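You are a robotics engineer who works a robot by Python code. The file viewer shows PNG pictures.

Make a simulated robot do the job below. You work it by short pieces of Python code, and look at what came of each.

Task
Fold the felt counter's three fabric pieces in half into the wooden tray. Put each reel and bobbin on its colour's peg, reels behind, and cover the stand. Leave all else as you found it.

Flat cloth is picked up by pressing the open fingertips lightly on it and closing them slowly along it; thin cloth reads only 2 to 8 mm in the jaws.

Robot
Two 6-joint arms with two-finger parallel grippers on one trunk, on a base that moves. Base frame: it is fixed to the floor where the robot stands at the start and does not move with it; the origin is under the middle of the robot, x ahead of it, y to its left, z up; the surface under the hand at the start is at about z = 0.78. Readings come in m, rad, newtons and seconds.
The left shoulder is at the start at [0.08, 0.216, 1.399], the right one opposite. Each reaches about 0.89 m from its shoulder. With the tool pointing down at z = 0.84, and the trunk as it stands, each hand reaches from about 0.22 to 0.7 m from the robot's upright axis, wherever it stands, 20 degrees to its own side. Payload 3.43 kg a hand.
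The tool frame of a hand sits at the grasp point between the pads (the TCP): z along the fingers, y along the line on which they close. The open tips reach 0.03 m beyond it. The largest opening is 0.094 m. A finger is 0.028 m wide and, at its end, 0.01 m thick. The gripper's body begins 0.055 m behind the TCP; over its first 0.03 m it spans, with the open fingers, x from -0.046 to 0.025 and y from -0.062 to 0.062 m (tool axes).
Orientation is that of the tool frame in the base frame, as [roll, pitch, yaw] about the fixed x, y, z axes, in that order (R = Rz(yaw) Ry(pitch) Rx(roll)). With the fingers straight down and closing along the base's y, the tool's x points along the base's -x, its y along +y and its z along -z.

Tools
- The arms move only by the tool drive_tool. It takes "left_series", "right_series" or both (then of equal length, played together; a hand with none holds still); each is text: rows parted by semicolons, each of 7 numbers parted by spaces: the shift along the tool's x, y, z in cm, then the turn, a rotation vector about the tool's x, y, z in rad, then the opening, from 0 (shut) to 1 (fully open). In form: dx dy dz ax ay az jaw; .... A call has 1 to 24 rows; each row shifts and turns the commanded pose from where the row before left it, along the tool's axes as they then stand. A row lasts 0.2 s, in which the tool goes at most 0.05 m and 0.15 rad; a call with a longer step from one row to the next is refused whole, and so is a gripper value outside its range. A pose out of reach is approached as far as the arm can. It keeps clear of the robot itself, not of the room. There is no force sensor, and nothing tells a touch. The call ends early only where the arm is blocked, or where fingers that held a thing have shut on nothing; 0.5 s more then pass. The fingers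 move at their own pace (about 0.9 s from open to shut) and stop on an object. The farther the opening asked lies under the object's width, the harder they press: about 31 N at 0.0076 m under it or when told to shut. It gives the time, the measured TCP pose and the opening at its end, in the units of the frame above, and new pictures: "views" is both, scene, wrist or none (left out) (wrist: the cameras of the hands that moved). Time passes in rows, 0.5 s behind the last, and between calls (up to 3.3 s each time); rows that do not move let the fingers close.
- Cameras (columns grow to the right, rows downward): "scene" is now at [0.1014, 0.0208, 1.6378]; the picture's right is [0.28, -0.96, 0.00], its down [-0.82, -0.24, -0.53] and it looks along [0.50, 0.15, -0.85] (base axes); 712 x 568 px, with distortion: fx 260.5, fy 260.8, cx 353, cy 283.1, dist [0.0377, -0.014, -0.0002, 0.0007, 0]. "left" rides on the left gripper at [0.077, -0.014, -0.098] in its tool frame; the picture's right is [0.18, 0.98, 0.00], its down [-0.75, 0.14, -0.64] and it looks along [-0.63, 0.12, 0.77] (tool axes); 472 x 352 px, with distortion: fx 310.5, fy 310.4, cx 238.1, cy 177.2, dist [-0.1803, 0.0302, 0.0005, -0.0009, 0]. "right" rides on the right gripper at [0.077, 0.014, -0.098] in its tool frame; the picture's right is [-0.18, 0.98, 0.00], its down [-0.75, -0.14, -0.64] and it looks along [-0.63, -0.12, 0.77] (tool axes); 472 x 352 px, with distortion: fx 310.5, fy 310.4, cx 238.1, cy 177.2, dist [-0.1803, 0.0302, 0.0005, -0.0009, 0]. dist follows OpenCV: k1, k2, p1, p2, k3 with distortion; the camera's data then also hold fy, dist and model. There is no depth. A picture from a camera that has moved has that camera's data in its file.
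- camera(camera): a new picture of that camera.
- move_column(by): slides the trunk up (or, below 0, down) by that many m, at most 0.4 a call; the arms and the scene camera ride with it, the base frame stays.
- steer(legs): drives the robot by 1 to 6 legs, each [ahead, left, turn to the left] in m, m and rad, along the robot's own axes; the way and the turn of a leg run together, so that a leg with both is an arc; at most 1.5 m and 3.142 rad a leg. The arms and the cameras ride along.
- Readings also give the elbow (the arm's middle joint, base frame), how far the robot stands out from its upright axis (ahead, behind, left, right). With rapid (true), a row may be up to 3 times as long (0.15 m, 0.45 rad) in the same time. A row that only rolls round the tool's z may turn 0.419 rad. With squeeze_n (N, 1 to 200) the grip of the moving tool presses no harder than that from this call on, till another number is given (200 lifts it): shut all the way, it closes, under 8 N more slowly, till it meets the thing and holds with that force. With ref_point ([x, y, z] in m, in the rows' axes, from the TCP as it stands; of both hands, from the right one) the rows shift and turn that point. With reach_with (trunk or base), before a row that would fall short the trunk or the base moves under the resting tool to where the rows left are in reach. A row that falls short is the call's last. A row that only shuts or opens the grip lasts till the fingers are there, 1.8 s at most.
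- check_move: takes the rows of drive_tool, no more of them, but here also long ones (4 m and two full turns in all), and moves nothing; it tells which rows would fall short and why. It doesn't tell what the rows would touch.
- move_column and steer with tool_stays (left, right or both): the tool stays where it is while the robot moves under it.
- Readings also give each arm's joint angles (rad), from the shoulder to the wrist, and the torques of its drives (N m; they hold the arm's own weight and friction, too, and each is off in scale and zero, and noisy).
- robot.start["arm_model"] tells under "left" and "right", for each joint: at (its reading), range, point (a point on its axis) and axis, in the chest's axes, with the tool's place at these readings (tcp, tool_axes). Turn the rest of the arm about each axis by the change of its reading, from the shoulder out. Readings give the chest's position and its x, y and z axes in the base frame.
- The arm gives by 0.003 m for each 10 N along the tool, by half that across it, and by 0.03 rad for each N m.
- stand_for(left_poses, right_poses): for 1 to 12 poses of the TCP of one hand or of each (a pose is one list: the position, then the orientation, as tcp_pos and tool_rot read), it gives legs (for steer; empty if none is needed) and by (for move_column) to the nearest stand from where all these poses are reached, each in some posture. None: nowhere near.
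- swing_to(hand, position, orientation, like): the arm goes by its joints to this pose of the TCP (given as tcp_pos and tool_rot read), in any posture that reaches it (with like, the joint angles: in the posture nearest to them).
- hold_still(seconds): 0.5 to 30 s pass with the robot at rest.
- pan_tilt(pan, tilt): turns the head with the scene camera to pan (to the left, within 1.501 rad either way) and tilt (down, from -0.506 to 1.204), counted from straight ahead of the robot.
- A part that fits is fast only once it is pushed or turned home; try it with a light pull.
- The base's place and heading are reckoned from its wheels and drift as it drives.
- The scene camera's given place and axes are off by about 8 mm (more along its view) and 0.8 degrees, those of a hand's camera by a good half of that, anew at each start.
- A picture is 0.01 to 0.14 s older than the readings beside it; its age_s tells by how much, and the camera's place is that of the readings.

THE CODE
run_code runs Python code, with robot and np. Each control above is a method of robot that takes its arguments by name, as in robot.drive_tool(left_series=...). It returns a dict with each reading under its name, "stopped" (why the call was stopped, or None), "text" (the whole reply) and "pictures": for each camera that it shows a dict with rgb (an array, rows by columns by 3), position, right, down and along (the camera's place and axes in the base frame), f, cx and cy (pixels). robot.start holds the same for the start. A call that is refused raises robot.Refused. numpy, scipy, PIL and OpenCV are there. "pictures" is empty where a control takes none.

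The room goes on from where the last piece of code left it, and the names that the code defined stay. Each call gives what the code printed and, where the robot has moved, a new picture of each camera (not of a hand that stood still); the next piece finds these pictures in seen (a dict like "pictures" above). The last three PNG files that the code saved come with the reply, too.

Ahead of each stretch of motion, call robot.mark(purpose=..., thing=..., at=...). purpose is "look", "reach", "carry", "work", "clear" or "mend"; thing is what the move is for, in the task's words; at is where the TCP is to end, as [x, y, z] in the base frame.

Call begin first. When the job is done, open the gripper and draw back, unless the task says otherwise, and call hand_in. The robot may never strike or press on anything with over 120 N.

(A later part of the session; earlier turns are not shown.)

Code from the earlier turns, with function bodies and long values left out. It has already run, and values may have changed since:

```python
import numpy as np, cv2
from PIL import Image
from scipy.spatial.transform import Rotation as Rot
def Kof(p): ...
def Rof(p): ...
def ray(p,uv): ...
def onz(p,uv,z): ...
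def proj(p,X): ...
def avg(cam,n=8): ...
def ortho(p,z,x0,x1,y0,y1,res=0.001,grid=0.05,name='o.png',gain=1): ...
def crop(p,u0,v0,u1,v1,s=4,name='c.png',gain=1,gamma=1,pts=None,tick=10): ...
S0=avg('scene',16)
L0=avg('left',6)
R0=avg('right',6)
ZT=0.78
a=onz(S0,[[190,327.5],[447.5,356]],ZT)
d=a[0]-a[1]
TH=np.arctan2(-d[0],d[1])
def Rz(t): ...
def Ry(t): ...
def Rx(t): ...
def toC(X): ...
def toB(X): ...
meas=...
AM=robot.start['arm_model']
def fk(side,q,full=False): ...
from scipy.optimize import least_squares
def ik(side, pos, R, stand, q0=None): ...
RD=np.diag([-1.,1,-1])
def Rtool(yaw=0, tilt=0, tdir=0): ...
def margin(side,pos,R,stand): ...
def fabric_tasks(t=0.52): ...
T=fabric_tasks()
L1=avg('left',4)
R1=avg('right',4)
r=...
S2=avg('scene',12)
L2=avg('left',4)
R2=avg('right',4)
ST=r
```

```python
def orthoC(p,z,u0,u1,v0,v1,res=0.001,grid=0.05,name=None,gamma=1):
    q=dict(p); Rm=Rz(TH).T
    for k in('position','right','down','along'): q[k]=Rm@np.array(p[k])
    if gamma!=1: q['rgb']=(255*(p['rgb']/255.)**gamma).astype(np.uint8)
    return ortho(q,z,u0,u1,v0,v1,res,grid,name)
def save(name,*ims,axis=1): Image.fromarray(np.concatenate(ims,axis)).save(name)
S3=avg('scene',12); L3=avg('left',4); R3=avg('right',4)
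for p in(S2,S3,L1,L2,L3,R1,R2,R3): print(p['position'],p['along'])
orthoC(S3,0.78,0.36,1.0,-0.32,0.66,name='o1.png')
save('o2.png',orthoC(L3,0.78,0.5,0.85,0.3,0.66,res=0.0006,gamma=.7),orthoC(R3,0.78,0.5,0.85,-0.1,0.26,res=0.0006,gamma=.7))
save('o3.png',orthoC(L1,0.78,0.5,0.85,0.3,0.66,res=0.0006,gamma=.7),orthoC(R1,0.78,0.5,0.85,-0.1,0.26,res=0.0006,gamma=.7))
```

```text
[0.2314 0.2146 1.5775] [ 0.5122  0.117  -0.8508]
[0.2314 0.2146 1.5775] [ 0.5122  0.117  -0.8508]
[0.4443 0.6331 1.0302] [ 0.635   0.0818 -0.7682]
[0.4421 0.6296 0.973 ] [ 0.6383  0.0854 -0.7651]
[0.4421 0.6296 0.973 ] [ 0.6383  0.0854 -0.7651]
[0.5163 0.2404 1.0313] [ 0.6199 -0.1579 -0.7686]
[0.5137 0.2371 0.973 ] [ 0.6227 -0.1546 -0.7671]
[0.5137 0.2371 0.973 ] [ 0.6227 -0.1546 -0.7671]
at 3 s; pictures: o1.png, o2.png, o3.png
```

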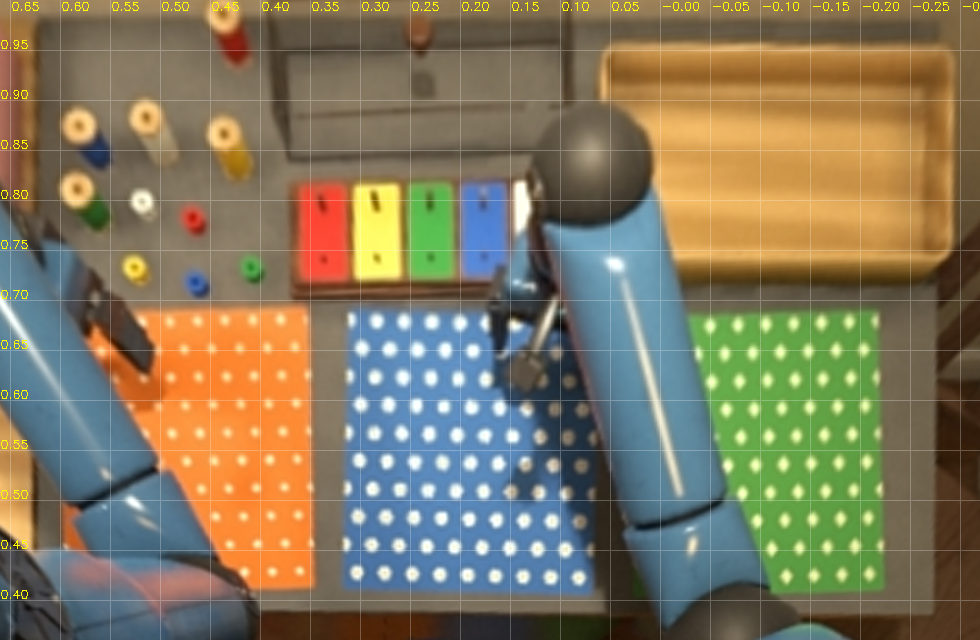

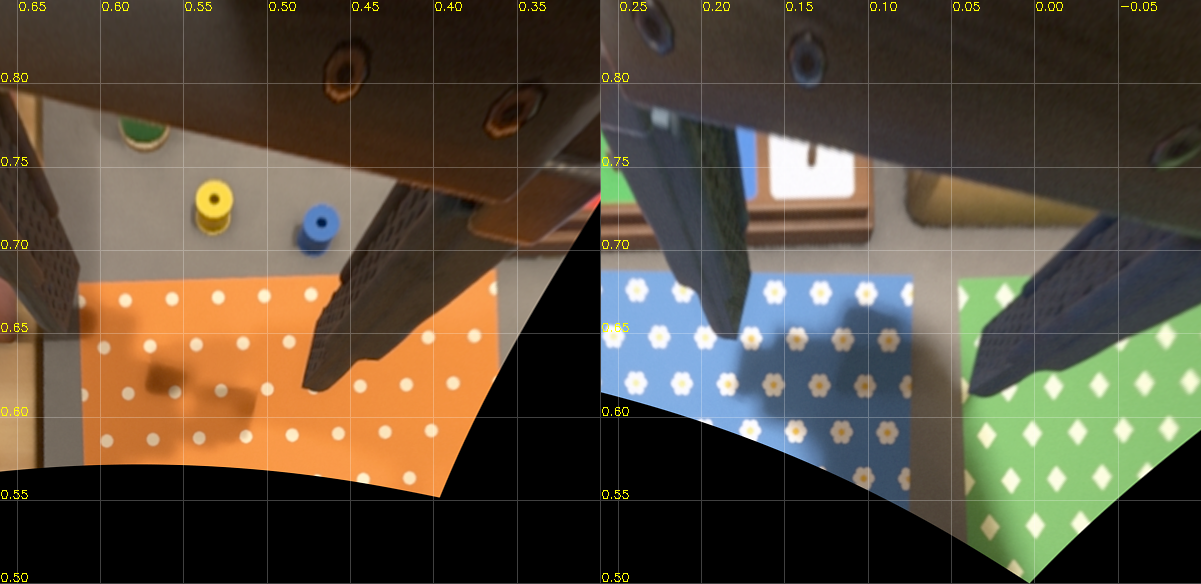

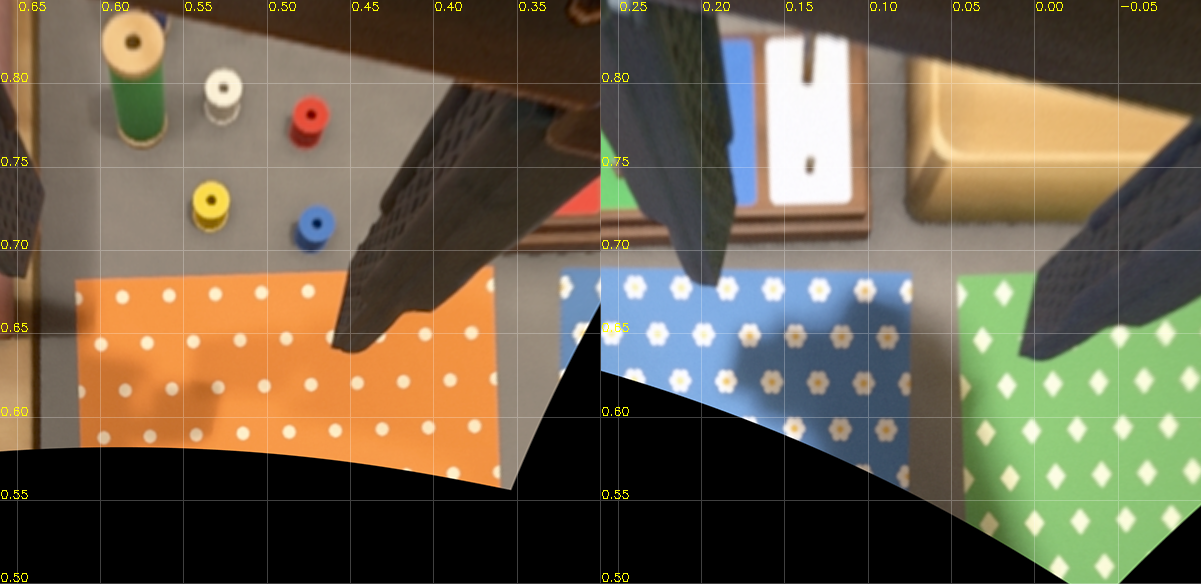

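```python
from scipy.interpolate import CubicSpline, PchipInterpolator
from scipy.spatial.transform import Slerp
LOG=[]
def tpose(side,r=None):
    r=r or ST
    return np.array(r[side+'_tcp_pos'],float),Rot.from_euler('xyz',r[side+'_tool_rot']).as_matrix()
def stand():
    c=ST['chest position']; ax=np.array(ST['chest axes'])
    return (c[0],c[1],np.arctan2(ax[0][1],ax[0][0]),c[2])
def rows(p0,R0,poses):
    out=[];p,R=p0,R0
    for p1,R1,j in poses:
        d=R.T@(p1-p)*100; a=Rot.from_matrix(R.T@R1).as_rotvec()
        out.append(' '.join('%.4f'%x for x in d)+' '+' '.join('%.5f'%x for x in a)+' %.4f'%j); p,R=p1,R1
    return '; '.join(out)
def ease(n,a=0.25,b=0.25):
    t=(np.arange(n)+.5)/n; w=np.ones(n)
    if a: w=np.minimum(w,0.15+t/a)
    if b: w=np.minimum(w,0.15+(1-t)/b)
    return np.cumsum(w)/w.sum()
def path(p0,R0,j0,wps,n,a=0.25,b=0.25,ts=None):
    # wps: list of (pos,R,jaw); smooth curve through them
    Ps=np.array([p0]+[w[0] for w in wps]); Rs=Rot.from_matrix([R0]+[w[1] for w in wps]); J=[j0]+[w[2] for w in wps]
    if ts is None:
        d=np.maximum(np.linalg.norm(np.diff(Ps,axis=0),axis=1)/0.05,(Rs[:-1].inv()*Rs[1:]).magnitude()/0.15)+1e-6
        ts=np.r_[0,np.cumsum(d)]/d.sum()
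    s=np.clip(ease(n,a,b),0,1); ts=np.array(ts,float); ts[-1]=1
    pp=toB(PchipInterpolator(ts,toC(Ps))(s)); RR=Slerp(ts,Rs)(s).as_matrix(); jj=np.interp(s,ts,J)
    return [(pp[i],RR[i],jj[i]) for i in range(n)]
def audit(side,p0,R0,poses,verbose=False):
    st=stand(); p,R=p0,R0; ms=0;ma=0;Dm=0;j6=0;ez=9;j7=0
    for p1,R1,j in poses:
        ms=max(ms,np.linalg.norm(p1-p)); ma=max(ma,Rot.from_matrix(R.T@R1).magnitude()); p,R=p1,R1
        q,D,pts=ik(side,p1,R1,st); Dm=max(Dm,D)
        if q is not None: j6=min(j6,q[5]); ez=min(ez,pts[0][2]); j7=max(j7,abs(q[6]))
        if verbose: print(toC(p1),None if q is None else q.round(2),round(D,3))
    print(side,'rows',len(poses),'step %.3f turn %.3f D %.3f j6 %.3f j7 %.2f elbow z %.3f'%(ms,ma,Dm,j6,j7,ez))
def series(left,right):
    kw={}
    for side,ps in(('left',left),('right',right)):
        if ps: kw[side+'_series']=rows(*tpose(side),ps)
    return kw
def check(left=None,right=None,verbose=False):
    for side,ps in(('left',left),('right',right)):
        if ps: audit(side,*tpose(side),ps,verbose)
    print(robot.check_move(**series(left,right))['text'])
def drive(left=None,right=None,**k):
    global ST
    r=robot.drive_tool(**series(left,right),**k); ST=r
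    print('t',r['time_s'],'stopped:',r['stopped'],'chest',r['chest position'])
    for side,ps in(('left',left),('right',right)):
        if ps:
            p,R=tpose(side)
            print(side,'C',toC(p),'err mm',(toC(p-ps[-1][0])*1000).round(1),'rot err',toC(Rot.from_matrix(R@ps[-1][1].T).as_rotvec()).round(3),'gap',r[side+'_finger_gap'],'tq',r[side+'_joint torques'])
    return r
def snap(cam,n=4):
    p=avg(cam,n)
    p['cam']=cam; p['ST']={k:v for k,v in ST.items() if k!='pictures'}; LOG.append(p); return p
JO=0.06/0.094
gl=(toB([0.548,0.288,0.835]),Rtool(-np.pi/2),JO); gr=(toB([0.548,0.112,0.835]),Rtool(np.pi/2),JO)
pl=path(*tpose('left'),1,[gl],16); pr=path(*tpose('right'),1,[gr],16)
check(pl,pr)
```

```text
left rows 16 step 0.020 turn 0.102 D 0.454 j6 -1.995 j7 1.28 elbow z 0.975
right rows 16 step 0.006 turn 0.137 D 0.527 j6 -1.917 j7 1.14 elbow z 0.984
every row is in reach
at 3 s; pictures: scene
```

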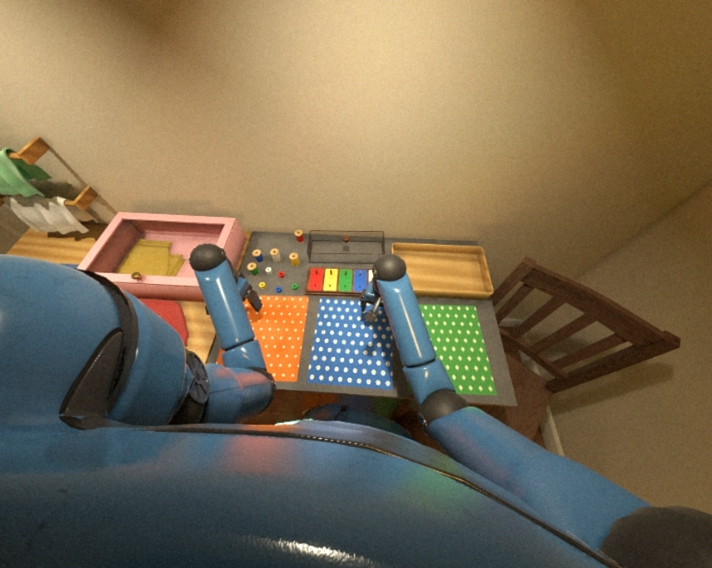

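```python
for p,c in((L3,'left'),(R3,'right'),(S3,'scene')):
    p['cam']=c; p['ST']={k:v for k,v in ST.items() if k!='pictures'}; LOG.append(p)
robot.mark(purpose='reach',thing='blue fabric piece',at=toB([0.548,0.112,0.81]).tolist())
r=drive(pl,pr)
L4=snap('left'); R4=snap('right'); S4=snap('scene',8)
save('o2.png',orthoC(L4,0.782,0.38,0.72,0.0,0.36,res=0.0006,gamma=.7),orthoC(R4,0.782,0.38,0.72,0.04,0.40,res=0.0006,gamma=.7))
save('c1.png',crop(L4,0,0,472,352,s=2,name=None,gamma=.5,tick=20),crop(R4,0,0,472,352,s=2,name=None,gamma=.5,tick=20))
```

```text
t 6.5 stopped: None chest [0.1287, 0.1991, 1.3388]
left C [0.5463 0.2878 0.8353] err mm [-1.7 -0.2  0.3] rot err [-0.003  0.    -0.002] gap 0.0608 tq [1.18, 4.42, 0.67, 5.56, 0.0, 0.04, -0.03]
right C [0.5469 0.1115 0.8345] err mm [-1.1 -0.5 -0.5] rot err [ 0.002  0.    -0.001] gap 0.0608 tq [0.1, 12.92, -0.27, 4.17, 0.09, 0.08, 0.04]
at 7 s; pictures: scene, right, left, o2.png, c1.png
```

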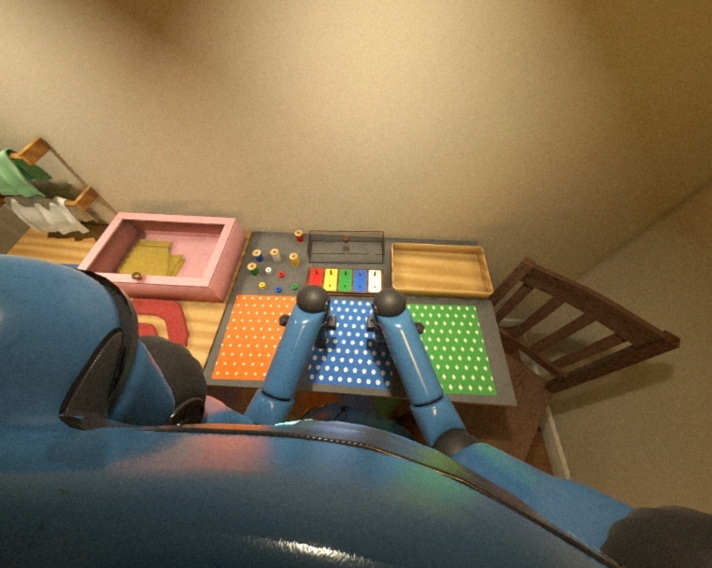

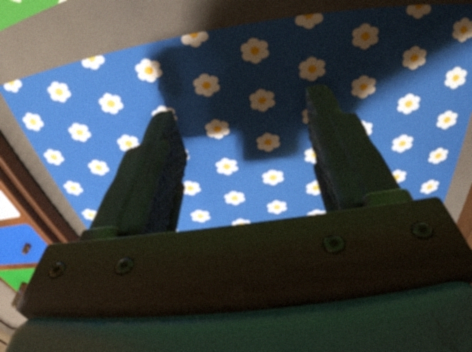

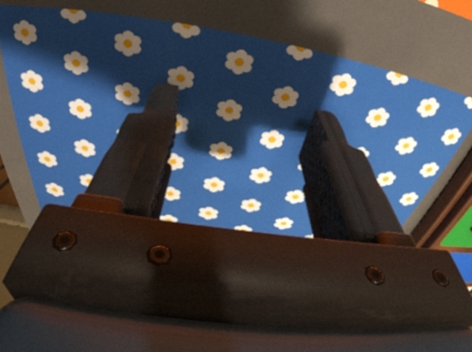

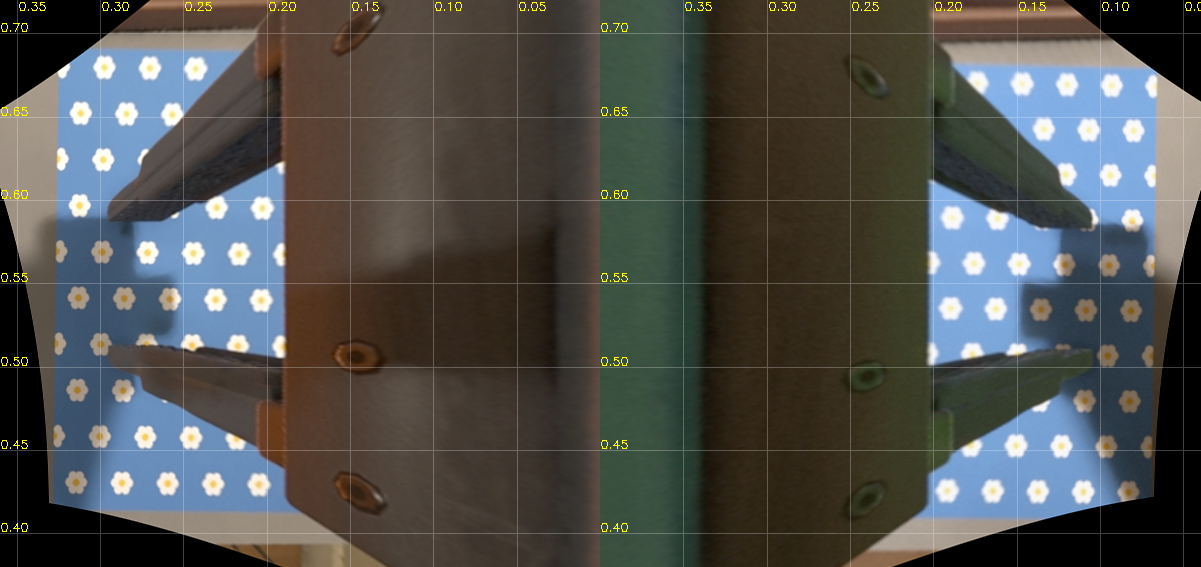

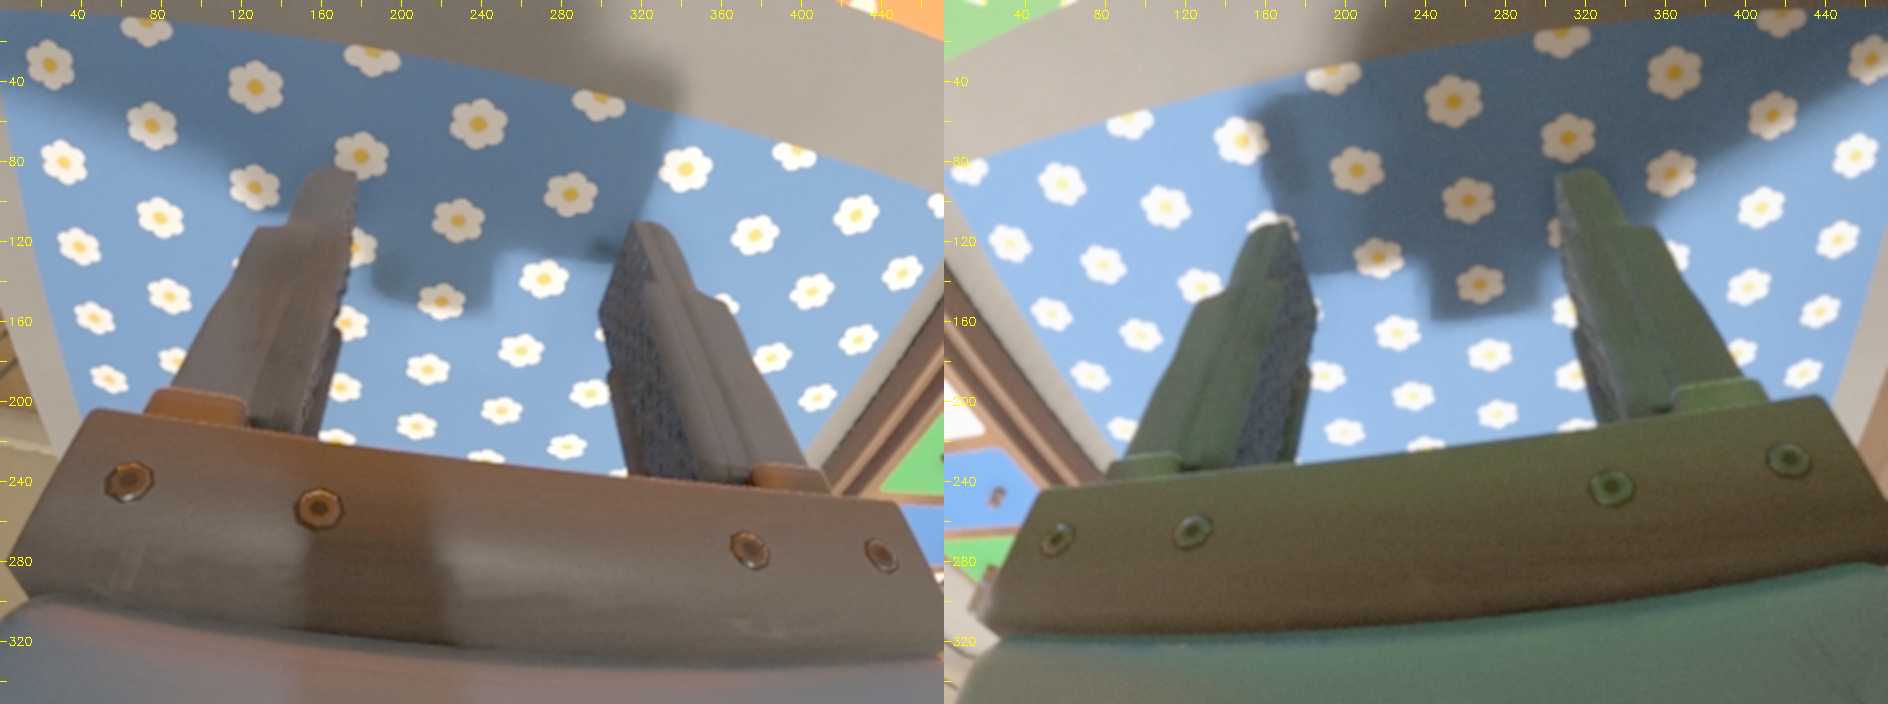

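```python
from scipy import ndimage as ndi
def blobs(p,box,z=0.782,res=0.0005,kind='blue'):
    u0,u1,v0,v1=box
    im=orthoC(p,z,u0,u1,v0,v1,res=res,grid=0).astype(float)
    valid=im.sum(2)>0
    im+=1; s=im.sum(2)
    if kind=='blue': f=im[...,0]/s; bg=(im[...,2]>1.35*im[...,0])&(im[...,2]>1.15*im[...,1])&(s>90)
    if kind=='orange': f=im[...,1]/s; bg=(im[...,0]>1.6*im[...,1])&(im[...,0]>2.5*im[...,2])&(s>120)
    if kind=='green': f=im[...,0]/s; bg=(im[...,1]>1.3*im[...,0])&(im[...,1]>1.4*im[...,2])&(s>70)
    bg=ndi.binary_opening(bg&valid,iterations=1)
    lab,n=ndi.label(~bg); out=[]
    ch={'blue':0,'orange':2,'green':0}[kind]
    for i,sl in enumerate(ndi.find_objects(lab)):
        m=lab[sl]==i+1; A=m.sum()*res*res*1e6
        lo,hi={'blue':(90,260),'orange':(25,140),'green':(40,200)}[kind]
        if not lo<A<hi: continue
        if sl[0].start<3 or sl[1].start<3 or sl[0].stop>lab.shape[0]-3 or sl[1].stop>lab.shape[1]-3: continue
        c=np.array(ndi.center_of_mass(m))+[sl[0].start,sl[1].start]
        out.append([u1-c[0]*res,v1-c[1]*res,z])
    out=np.array(out).reshape(-1,3)
    return out,proj(p,toB(out)) if len(out) else np.zeros((0,2))
BOX={'blue':(0.39,0.71,0.05,0.345),'orange':(0.39,0.71,0.335,0.63),'green':(0.39,0.71,-0.235,0.06)}
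for nm,p in(('L0',L0),('R0',R0),('L1',L1),('R1',R1),('L3',L3),('R3',R3),('L4',L4),('R4',R4),('S3',S3),('S4',S4)):
    for k in BOX:
        X,uv=blobs(p,BOX[k],kind=k)
        print(nm,k,len(X), X[:3,:2].round(4).tolist())
```

```text
L0 blue 23 [[0.6151, 0.2936], [0.6147, 0.2661], [0.5875, 0.3077]]
L0 orange 59 [[0.6661, 0.5256], [0.6424, 0.401], [0.6415, 0.4285]]
L0 green 0 []
R0 blue 14 [[0.6439, 0.1663], [0.6158, 0.1528], [0.5877, 0.1393]]
R0 orange 0 []
R0 green 61 [[0.645, -0.0833], [0.6438, -0.0558], [0.6427, -0.0283]]
L1 blue 0 []
L1 orange 29 [[0.6745, 0.476], [0.6736, 0.5037], [0.6727, 0.5312]]
L1 green 0 []
R1 blue 21 [[0.6778, 0.2939], [0.6773, 0.2666], [0.677, 0.2391]]
R1 orange 0 []
R1 green 33 [[0.6807, -0.1711], [0.6796, -0.1439], [0.6734, 0.0196]]
L3 blue 0 []
L3 orange 28 [[0.6722, 0.4745], [0.6713, 0.5022], [0.6705, 0.5295]]
L3 green 0 []
R3 blue 19 [[0.6748, 0.2378], [0.6737, 0.1559], [0.6733, 0.1285]]
R3 orange 0 []
R3 green 20 [[0.6786, -0.1705], [0.6506, -0.1577], [0.6495, -0.1307]]
L4 blue 27 [[0.6798, 0.2976], [0.6794, 0.2703], [0.679, 0.2429]]
L4 orange 0 []
L4 green 0 []
R4 blue 25 [[0.67, 0.1469], [0.6695, 0.12], [0.669, 0.0932]]
R4 orange 0 []
R4 green 0 []
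S3 blue 65 [[0.6511, 0.2984], [0.6502, 0.2703], [0.6496, 0.2427]]
S3 orange 35 [[0.6523, 0.3926], [0.6515, 0.42], [0.6512, 0.4481]]
S3 green 45 [[0.6492, -0.1749], [0.6499, -0.2026], [0.6474, -0.1193]]
S4 blue 45 [[0.6498, 0.2428], [0.6493, 0.2151], [0.6485, 0.1875]]
S4 orange 26 [[0.6473, 0.5849], [0.5647, 0.5701], [0.5371, 0.5555]]
S4 green 54 [[0.6498, -0.2022], [0.6493, -0.1746], [0.6477, -0.1192]]
at 7 s; pictures: none, as the robot has not moved
```

```python
for p,c in((L0,'left'),(R0,'right'),(S0,'scene'),(L1,'left'),(R1,'right')): p['cam']=c
LAT0={'blue':[0.6775,0.2965,-0.012,0.0277,0.0275],'orange':[0.6735,0.4745,0.03,0.0277,0.0275],'green':[0.679,-0.1705,0.03,0.0277,0.0275]}
def lat_xy(L,ij):
    a=ij[:,0]*L[3]; b=(ij[:,1]+0.5*(ij[:,0]%2))*L[4]; c,s=np.cos(L[2]),np.sin(L[2])
    return np.c_[L[0]+c*a-s*b,L[1]+s*a+c*b]
def lat_ij(L,X):
    c,s=np.cos(L[2]),np.sin(L[2]); d=X[:,:2]-L[:2]; a=c*d[:,0]+s*d[:,1]; b=-s*d[:,0]+c*d[:,1]
    i=np.round(a/L[3]); j=np.round(b/L[4]-0.5*(i%2)); return np.c_[i,j]
def corr(p,d=None,vd=None):
    if d is None: d=CAL[p['cam']]
    q=dict(p); R=Rof(p); pos=np.array(p['position'])+R@d[:3]; R=R@Rot.from_rotvec(d[3:]).as_matrix()
    if vd is not None: pos=pos+vd[:3]; R=Rot.from_rotvec(vd[3:]).as_matrix()@R
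    q['position']=pos; q['right'],q['down'],q['along']=R.T; return q
OBS=[]
def addobs(nm,p,kinds,old=False,sp=0.0006,sr=0.0012):
    for k in kinds:
        X,uv=blobs(p,BOX[k],kind=k)
        if len(X)<4: continue
        L=np.array(LAT0[k]); ij=lat_ij(L,X); e=X[:,:2]-lat_xy(L,ij); m=np.median(e,0)
        L[:2]+=m; ij=lat_ij(L,X); e=X[:,:2]-lat_xy(L,ij); ok=np.linalg.norm(e,axis=1)<0.005
        print(nm,k,ok.sum(),'of',len(ok),(m*1000).round(1))
        OBS.append(dict(nm=nm,p=p,k=k,ij=ij[ok],uv=uv[ok],old=old,sp=sp,sr=sr))
for nm,p in(('L0',L0),('R0',R0),('S0',S0)): addobs(nm,p,BOX,old=True)
for nm,p in(('L1',L1),('R1',R1)): addobs(nm,p,BOX,sp=0.002,sr=0.003)
for nm,p in(('L3',L3),('R3',R3),('L4',L4),('R4',R4),('S3',S3),('S4',S4)): addobs(nm,p,BOX)
def bundle(extra=None,verbose=True):
    names=sorted({o['nm'] for o in OBS}); vi={n:i for i,n in enumerate(names)}; cams=['left','right','scene']; ks=list(BOX)
    sig=np.zeros((len(names),6))
    for o in OBS: sig[vi[o['nm']]]=[o['sp']]*3+[o['sr']]*3
    def unpack(x):
        return {c:x[6*i:6*i+6] for i,c in enumerate(cams)},{k:x[18+5*i:23+5*i] for i,k in enumerate(ks)},x[33],x[34:37],x[37:].reshape(-1,6)
    def f(x):
        C,Ls,z,od,V=unpack(x); r=[]
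        for o in OBS:
            X=toB(np.c_[lat_xy(Ls[o['k']],o['ij']),np.full(len(o['ij']),z)])
            if o['old']: X=X@Rz(od[2]).T+[od[0],od[1],0]
            r.append(((proj(corr(o['p'],C[o['p']['cam']],V[vi[o['nm']]]),X)-o['uv'])/0.35).ravel())
        for c in cams: s=(0.006,0.01) if c=='scene' else (0.003,0.006); r+= [C[c][:3]/s[0],C[c][3:]/s[1]]
        r.append((V/sig).ravel()); r.append(od/[.02,.02,.02])
        if extra: r.append(extra(C))
        return np.concatenate(r)
    x0=np.r_[np.zeros(18),np.concatenate([LAT0[k] for k in ks]),0.782,np.zeros(3+6*len(names))]
    s=least_squares(f,x0,loss='soft_l1',x_scale=0.001)
    sd=np.sqrt(np.diag(np.linalg.inv(s.jac.T@s.jac)))
    C,Ls,z,od,V=unpack(s.x); Cs,Lss,zs,_,_=unpack(sd)
    if verbose:
        print('rms',np.sqrt(np.mean(s.fun**2))*.35,'z',z,'+-',zs,'odo',od)
        for c in cams: print(c,(C[c]*1000).round(1),'+-',(Cs[c]*1000).round(1))
        for k in ks: print(k,Ls[k].round(5))
        for n in names: print(n,(V[vi[n]]*1000).round(1))
    return C,Ls,z
CAL,LAT,ZC=bundle()
```

```text
L0 blue 23 of 23 [-7.1 -3.9]
L0 orange 59 of 59 [-5.4 -3.9]
R0 blue 14 of 14 [-5.  -7.1]
R0 green 61 of 61 [-3.9 -8.7]
S0 blue 76 of 76 [-1.2 10.8]
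S0 orange 6 of 6 [ 0.9 11.9]
S0 green 16 of 16 [-3.9  6.7]
L1 orange 29 of 29 [0.8 1.6]
R1 blue 21 of 21 [ 0.1 -2.2]
R1 green 33 of 33 [ 1.4 -1.8]
L3 orange 28 of 28 [-1.3 -0.1]
R3 blue 19 of 19 [-1.9 -3. ]
R3 green 20 of 20 [-0.6 -1.9]
L4 blue 27 of 27 [2.4 1.4]
R4 blue 25 of 25 [ -3.2 -11.1]
S3 blue 65 of 65 [ -1.2 -11.7]
S3 orange 35 of 35 [  3.3 -11.6]
S3 green 45 of 45 [-3.7 11. ]
S4 blue 45 of 45 [ -1.1 -11.3]
S4 orange 26 of 26 [  4.1 -10.7]
S4 green 54 of 54 [-3.5 11.3]
rms 0.7262068496347313 z 0.7768940613724394 +- 0.003147703210474456 odo [-0.0016 -0.0033  0.0005]
left [-2.2  1.1  5.3 -1.8 -2.6  3.3] +- [0.7 2.1 2.5 1.3 1.7 1.9]
right [-1.5  1.8  2.8  2.9 -3.7 -1.5] +- [0.6 2.  2.4 1.4 1.9 1.9]
scene [-55.6 -54.3 -10.1 -57.   56.4 -22.8] +- [2.5 4.1 3.3 4.5 2.8 2.3]
blue [ 0.6799  0.2915 -0.0154  0.028   0.0278]
orange [0.6781 0.4709 0.0263 0.028  0.0278]
green [ 0.6827 -0.1798  0.0371  0.028   0.0277]
L0 [-0.4  0.2  0.1 -0.2 -0.2 -0.2]
L1 [-1.  -1.9 -0.3 -0.2  0.6 -0.8]
L3 [ 0.4  0.  -0.1  0.5 -0.2 -1. ]
L4 [-0.1 -0.2 -0.   0.1  0.3  1.6]
R0 [-0.2  0.7 -0.8 -0.6 -0.7  0.1]
R1 [-0.6 -1.4 -0.1  1.5  0.8  0.4]
R3 [ 0.3 -0.4 -0.   1.8 -0.1  0.4]
R4 [ 0.1  0.   1.  -0.5 -1.3 -0.6]
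S0 [  0.8 -17.3  -2.9   0.5  -4.5  -1.4]
S3 [-0.2  0.9  0.2 -0.   0.7  0.5]
S4 [-0.2  0.2  0.8 -0.7  0.8  0.5]
at 7 s; pictures: none, as the robot has not moved
```

```python
def addobs(nm,p,kinds,old=False,sp=0.0006,sr=0.0012,off=(0,0),use=False):
    for k in kinds:
        X,uv=blobs(corr(p) if use else p,BOX[k],kind=k,z=ZC if use else 0.782)
        if len(X)<4: continue
        L=np.array(LAT[k] if use else LAT0[k]); L[:2]+=off; ij=lat_ij(L,X); e=X[:,:2]-lat_xy(L,ij); m=np.median(e,0)
        L[:2]+=m; ij=lat_ij(L,X); e=X[:,:2]-lat_xy(L,ij); ok=np.linalg.norm(e,axis=1)<0.005
        print(nm,k,ok.sum(),'of',len(ok),(m*1000).round(1))
        OBS.append(dict(nm=nm,p=p,k=k,ij=ij[ok],uv=uv[ok],old=old,sp=sp,sr=sr))
OBS[:]=[o for o in OBS if o['nm'][0]!='S']
addobs('S0',S0,BOX,old=True,off=(-0.002,-0.019))
for nm,p in(('S3',S3),('S4',S4)): addobs(nm,p,BOX,off=(0,-0.013))
CAL,LAT,ZC=bundle()
def fingerpts(p):
    side=p['cam']; t,R=tpose(side,p['ST']); g=p['ST'][side+'_finger_gap']/2
    return np.array([t+R@np.array([x,s*(g+dy),z]) for s in(1,-1) for x,dy,z in((0.014,0,0.03),(0.014,0.01,0.03),(-0.014,0,0.03),(0.014,0,0))])
save('c1.png',crop(L4,120,60,380,200,s=5,name=None,gamma=.5,pts=fingerpts(L4)),crop(R4,110,60,370,200,s=5,name=None,gamma=.5,pts=fingerpts(R4)),axis=0)
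save('c2.png',crop(L3,80,60,420,200,s=4,name=None,gamma=.5,pts=fingerpts(L3)),crop(R3,80,60,420,200,s=4,name=None,gamma=.5,pts=fingerpts(R3)),axis=0)
```

```text
S0 blue 76 of 76 [0.5 2.3]
S0 orange 6 of 6 [3.7 3.6]
S0 green 16 of 16 [-1.  -1.8]
S3 blue 65 of 65 [-1.2  1.3]
S3 orange 35 of 35 [3.3 1.4]
S3 green 45 of 45 [-2.9 -3.5]
S4 blue 45 of 45 [-1.1  1.7]
S4 orange 26 of 26 [4.1 2.3]
S4 green 54 of 54 [-2.7 -3.2]
rms 0.09268255460900726 z 0.7783202752979913 +- 0.0028549743366769456 odo [-0.0011 -0.0034  0.0006]
left [-2.4  1.6  4.1 -3.  -1.5  2.5] +- [0.7 1.9 2.2 1.3 1.6 1.7]
right [-1.2  3.5  1.3  5.3 -5.5 -2. ] +- [0.5 1.9 2.1 1.2 1.6 1.7]
scene [-2.1 -5.9  1.1 -6.1 -6.7 -6.5] +- [1.5 2.3 2.7 2.1 1.8 1.9]
blue [ 0.6797  0.2918 -0.0154  0.028   0.0278]
orange [0.678  0.4712 0.0282 0.028  0.0278]
green [ 0.6824 -0.1813  0.037   0.028   0.0278]
L0 [-0.1 -0.   0.   0.1 -0.3 -0.2]
L1 [-1.3 -1.7 -0.1 -0.3  0.8 -0.1]
L3 [ 0.2  0.2  0.   0.5 -0.  -0.4]
L4 [-0.1 -0.1 -0.1  0.1  0.5  0.5]
R0 [ 0.1  0.  -0.  -0.2  0.1  0.2]
R1 [-0.8 -0.8 -0.2 -0.1  0.6  0.2]
R3 [ 0.  -0.  -0.2  0.4  0.1  0. ]
R4 [ 0.   0.1  0.2  0.3 -0.3 -0.3]
S0 [ 0.  -0.   0.1 -0.  -0.1 -0.2]
S3 [ 0.1  0.1 -0.3 -0.   0.1  0.1]
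S4 [-0.1 -0.1  0.2  0.1  0.1  0.1]
at 7 s; pictures: c1.png, c2.png
```

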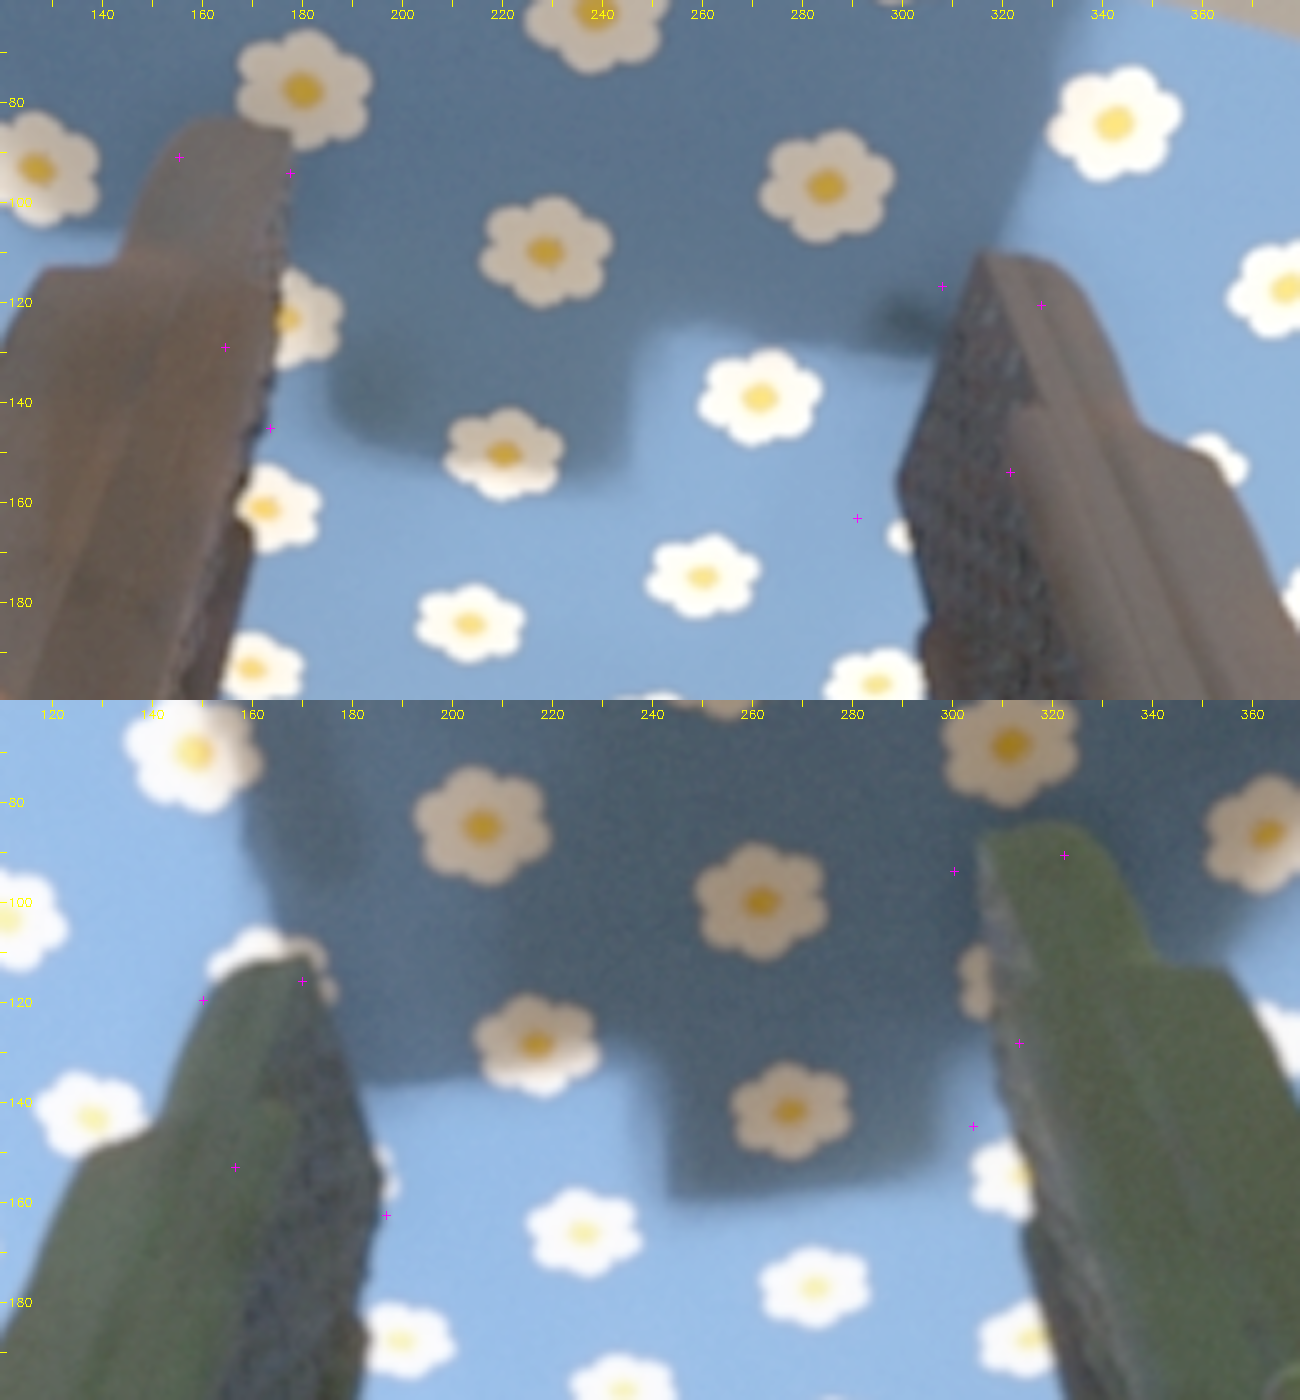

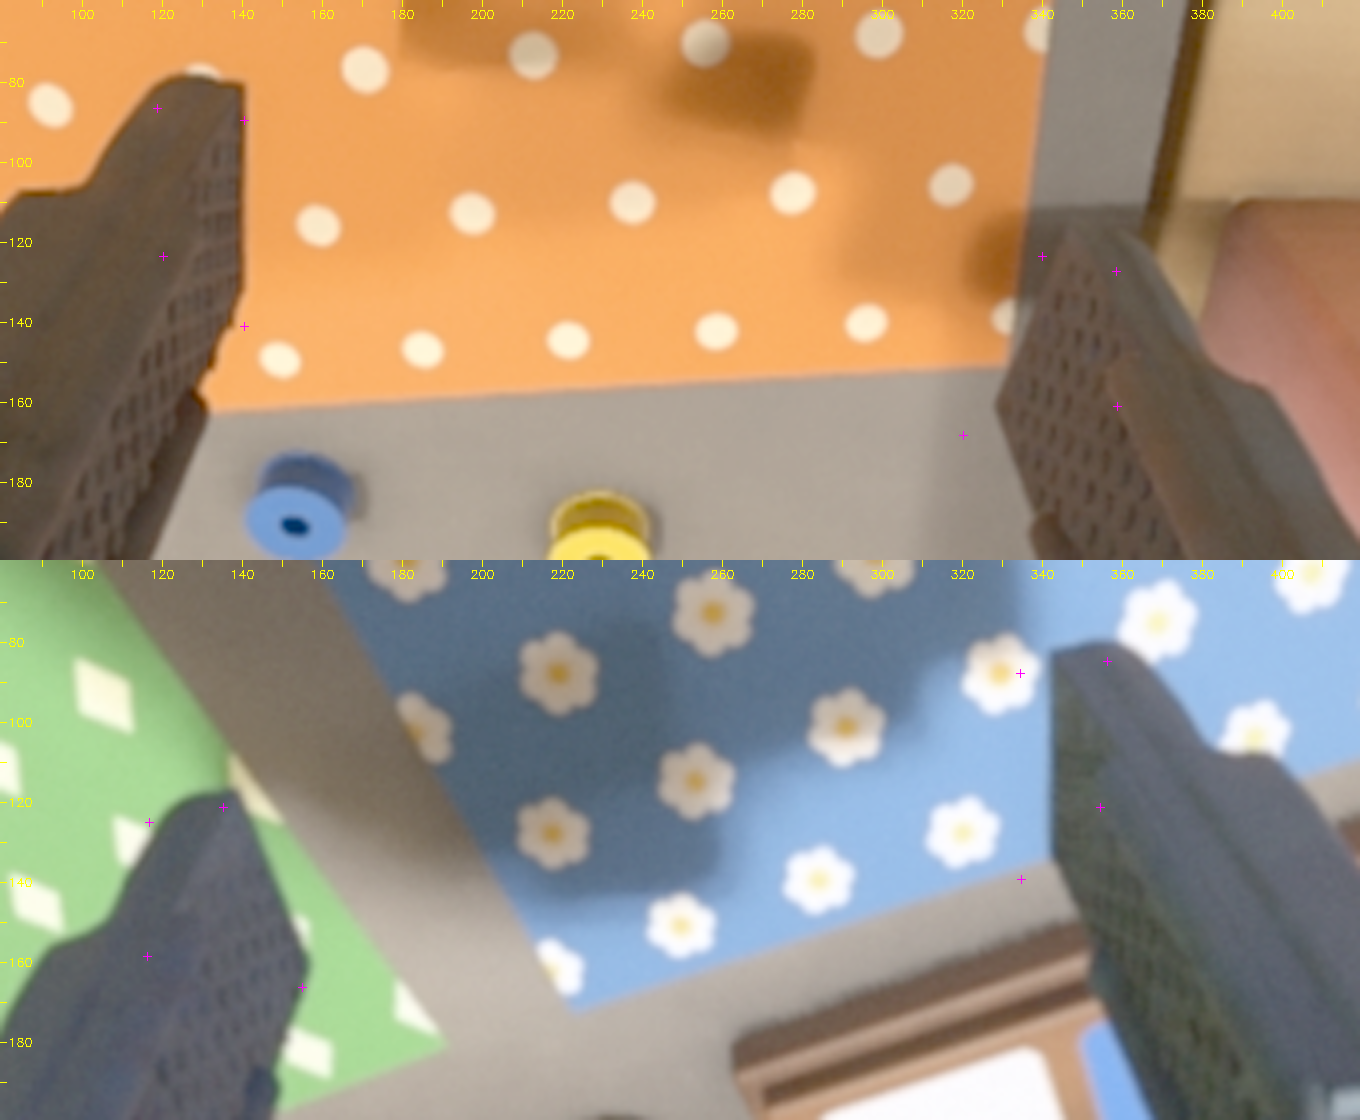

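```python
FING=[(L4,-1,1,(178,86)),(L4,1,1,(315.5,110)),(L4,1,-1,(298.5,156.5)),(L3,-1,1,(140.5,80.3)),(L3,-1,-1,(140.3,131.5)),(L3,1,1,(347.5,116.5)),(L3,1,-1,(328.3,161)),
(R4,-1,1,(171,110.5)),(R4,-1,-1,(187,156)),(R4,1,1,(305.3,86.5)),(R3,-1,1,(138.5,117)),(R3,-1,-1,(157,161)),(R3,1,1,(342.3,82)),(R3,1,-1,(342.3,134))]
def fres(C,dy=0.0):
    r=[]
    for p,sy,sx,uv in FING:
        side=p['cam']; t,R=tpose(side,p['ST']); g=p['ST'][side+'_finger_gap']/2
        r.append((proj(corr(p,C[side]),t+R@np.array([sx*0.014,sy*(g+dy),0.03]))[0]-uv)/0.8)
    return np.concatenate(r)
CAL,LAT,ZC=bundle(extra=fres)
print((fres(CAL)*.8).reshape(-1,2).round(1))
save('o2.png',orthoC(corr(L4),ZC,0.38,0.72,0.0,0.36,res=0.0006,gamma=.7),orthoC(corr(R4),ZC,0.38,0.72,0.04,0.40,res=0.0006,gamma=.7))
orthoC(corr(S4),ZC,0.36,1.0,-0.32,0.66,name='o1.png')
```

```text
rms 0.1259110610193639 z 0.776860115985319 +- 0.0006298664394233236 odo [-0.0006 -0.0034  0.0006]
left [-1.7  1.9  6.1 -3.1 -2.7  4.1] +- [0.3 0.3 0.6 1.3 1.4 1.4]
right [-0.9  3.   2.8  5.3 -6.8 -0.4] +- [0.3 0.3 0.6 1.2 1.4 1.4]
scene [-2.5 -5.8  2.3 -6.2 -5.9 -4.6] +- [1.5 1.8 1.3 2.2 1.8 1.6]
blue [ 0.6806  0.2916 -0.0175  0.028   0.0278]
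orange [0.6793 0.4712 0.0262 0.028  0.0278]
green [ 0.6823 -0.1816  0.035   0.028   0.0278]
L0 [-0.1 -0.2  0.   0.1 -0.2 -0.2]
L1 [-1.3 -2.  -0.1 -0.4  0.8 -0.2]
L3 [ 0.1 -0.1 -0.   0.2  0.  -0.5]
L4 [-0.3  1.4 -0.2  0.4  0.6  0.5]
R0 [ 0.   0.2  0.1 -0.1  0.2  0.2]
R1 [-0.9 -0.8 -0.1 -0.   0.7  0.2]
R3 [-0.1  0.  -0.1  0.5  0.2 -0. ]
R4 [ 0.6 -0.4  0.3  0.1 -0.4 -0.4]
S0 [ 0.   0.   0.1  0.  -0.2 -0.1]
S3 [ 0.1  0.1 -0.3 -0.1  0.1  0.1]
S4 [-0.1 -0.1  0.2  0.   0.2  0.1]
[[ 1.2 -0.7]
 [-0.3 -1.4]
 [-1.3  1.2]
 [ 0.2  0.4]
 [ 0.4  3.6]
 [ 0.8 -0.7]
 [-0.8  2. ]
 [ 1.9 -0.6]
 [ 2.7  2. ]
 [ 0.3  0.7]
 [-0.6 -1.4]
 [ 0.6  1.1]
 [-1.9 -0.8]
 [-1.9  0.3]]
at 7 s; pictures: o2.png, o1.png
```

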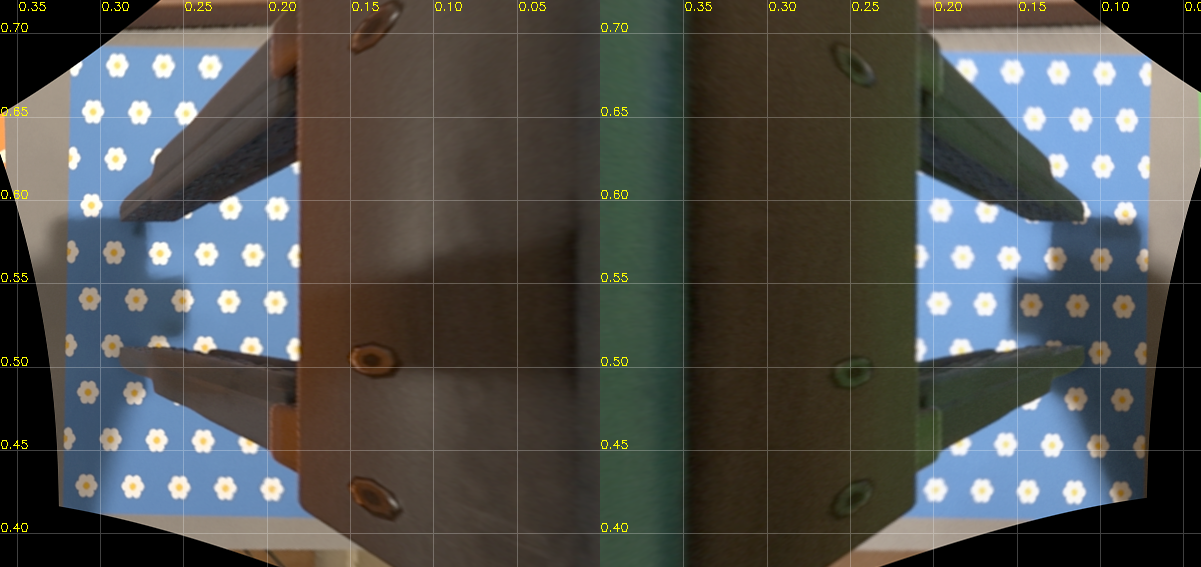

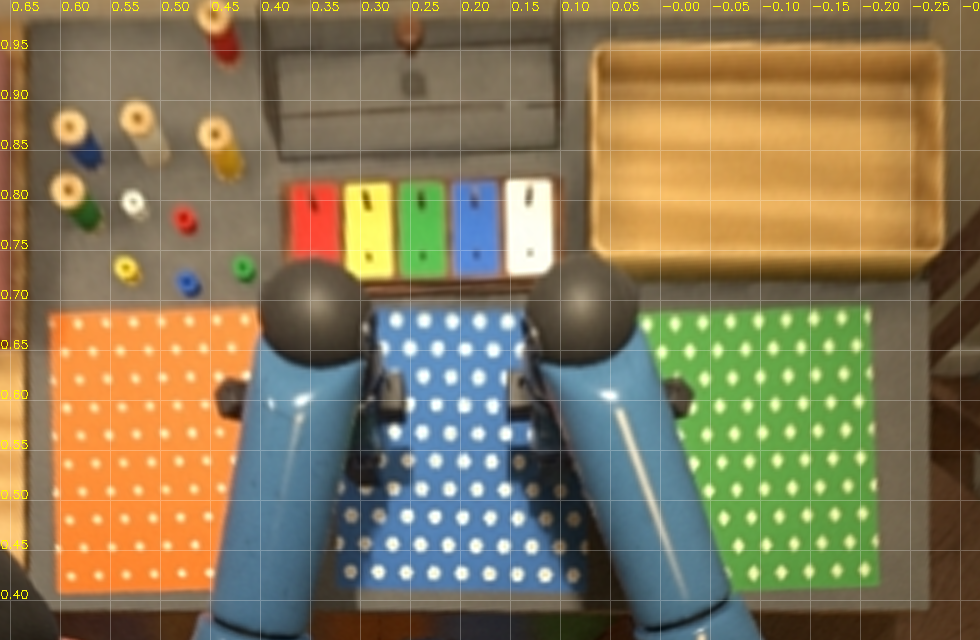

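```python
def fabric_grips(k,zt,half=0.09,jaw=JO):
    L=LAT[k]; c=np.array(FC[k]); a=L[2]; e=np.array([-np.sin(a),np.cos(a)])
    return [(toB([*(c+sg*half*e),zt]),Rtool(-sg*np.pi/2+a),jaw) for sg in(1,-1)]
FC={'blue':(0.550,0.196)}
gl,gr=fabric_grips('blue',0.805)
pl=path(*tpose('left'),JO,[gl],6,a=0.2,b=0.7); pr=path(*tpose('right'),JO,[gr],6,a=0.2,b=0.7)
r=drive(pl,pr)
L5=snap('left'); R5=snap('right')
save('c1.png',crop(L5,120,40,380,200,s=4,name=None,gamma=.5),crop(R5,110,40,370,200,s=4,name=None,gamma=.5),axis=0)
```

```text
t 8.3 stopped: None chest [0.1256, 0.1987, 1.3389]
left C [0.5507 0.2865 0.8113] err mm [-0.9  0.5  6.3] rot err [ 0.002 -0.002  0.002] gap 0.0581 tq [0.0, 2.06, 0.38, 2.03, -0.12, 0.49, 0.05]
right C [0.5484 0.1073 0.8109] err mm [-0.   1.3  5.9] rot err [-0.002 -0.     0.005] gap 0.0593 tq [0.69, 6.99, -0.23, 1.48, -0.57, 0.48, -0.02]
at 8 s; pictures: scene, right, left, c1.png
```

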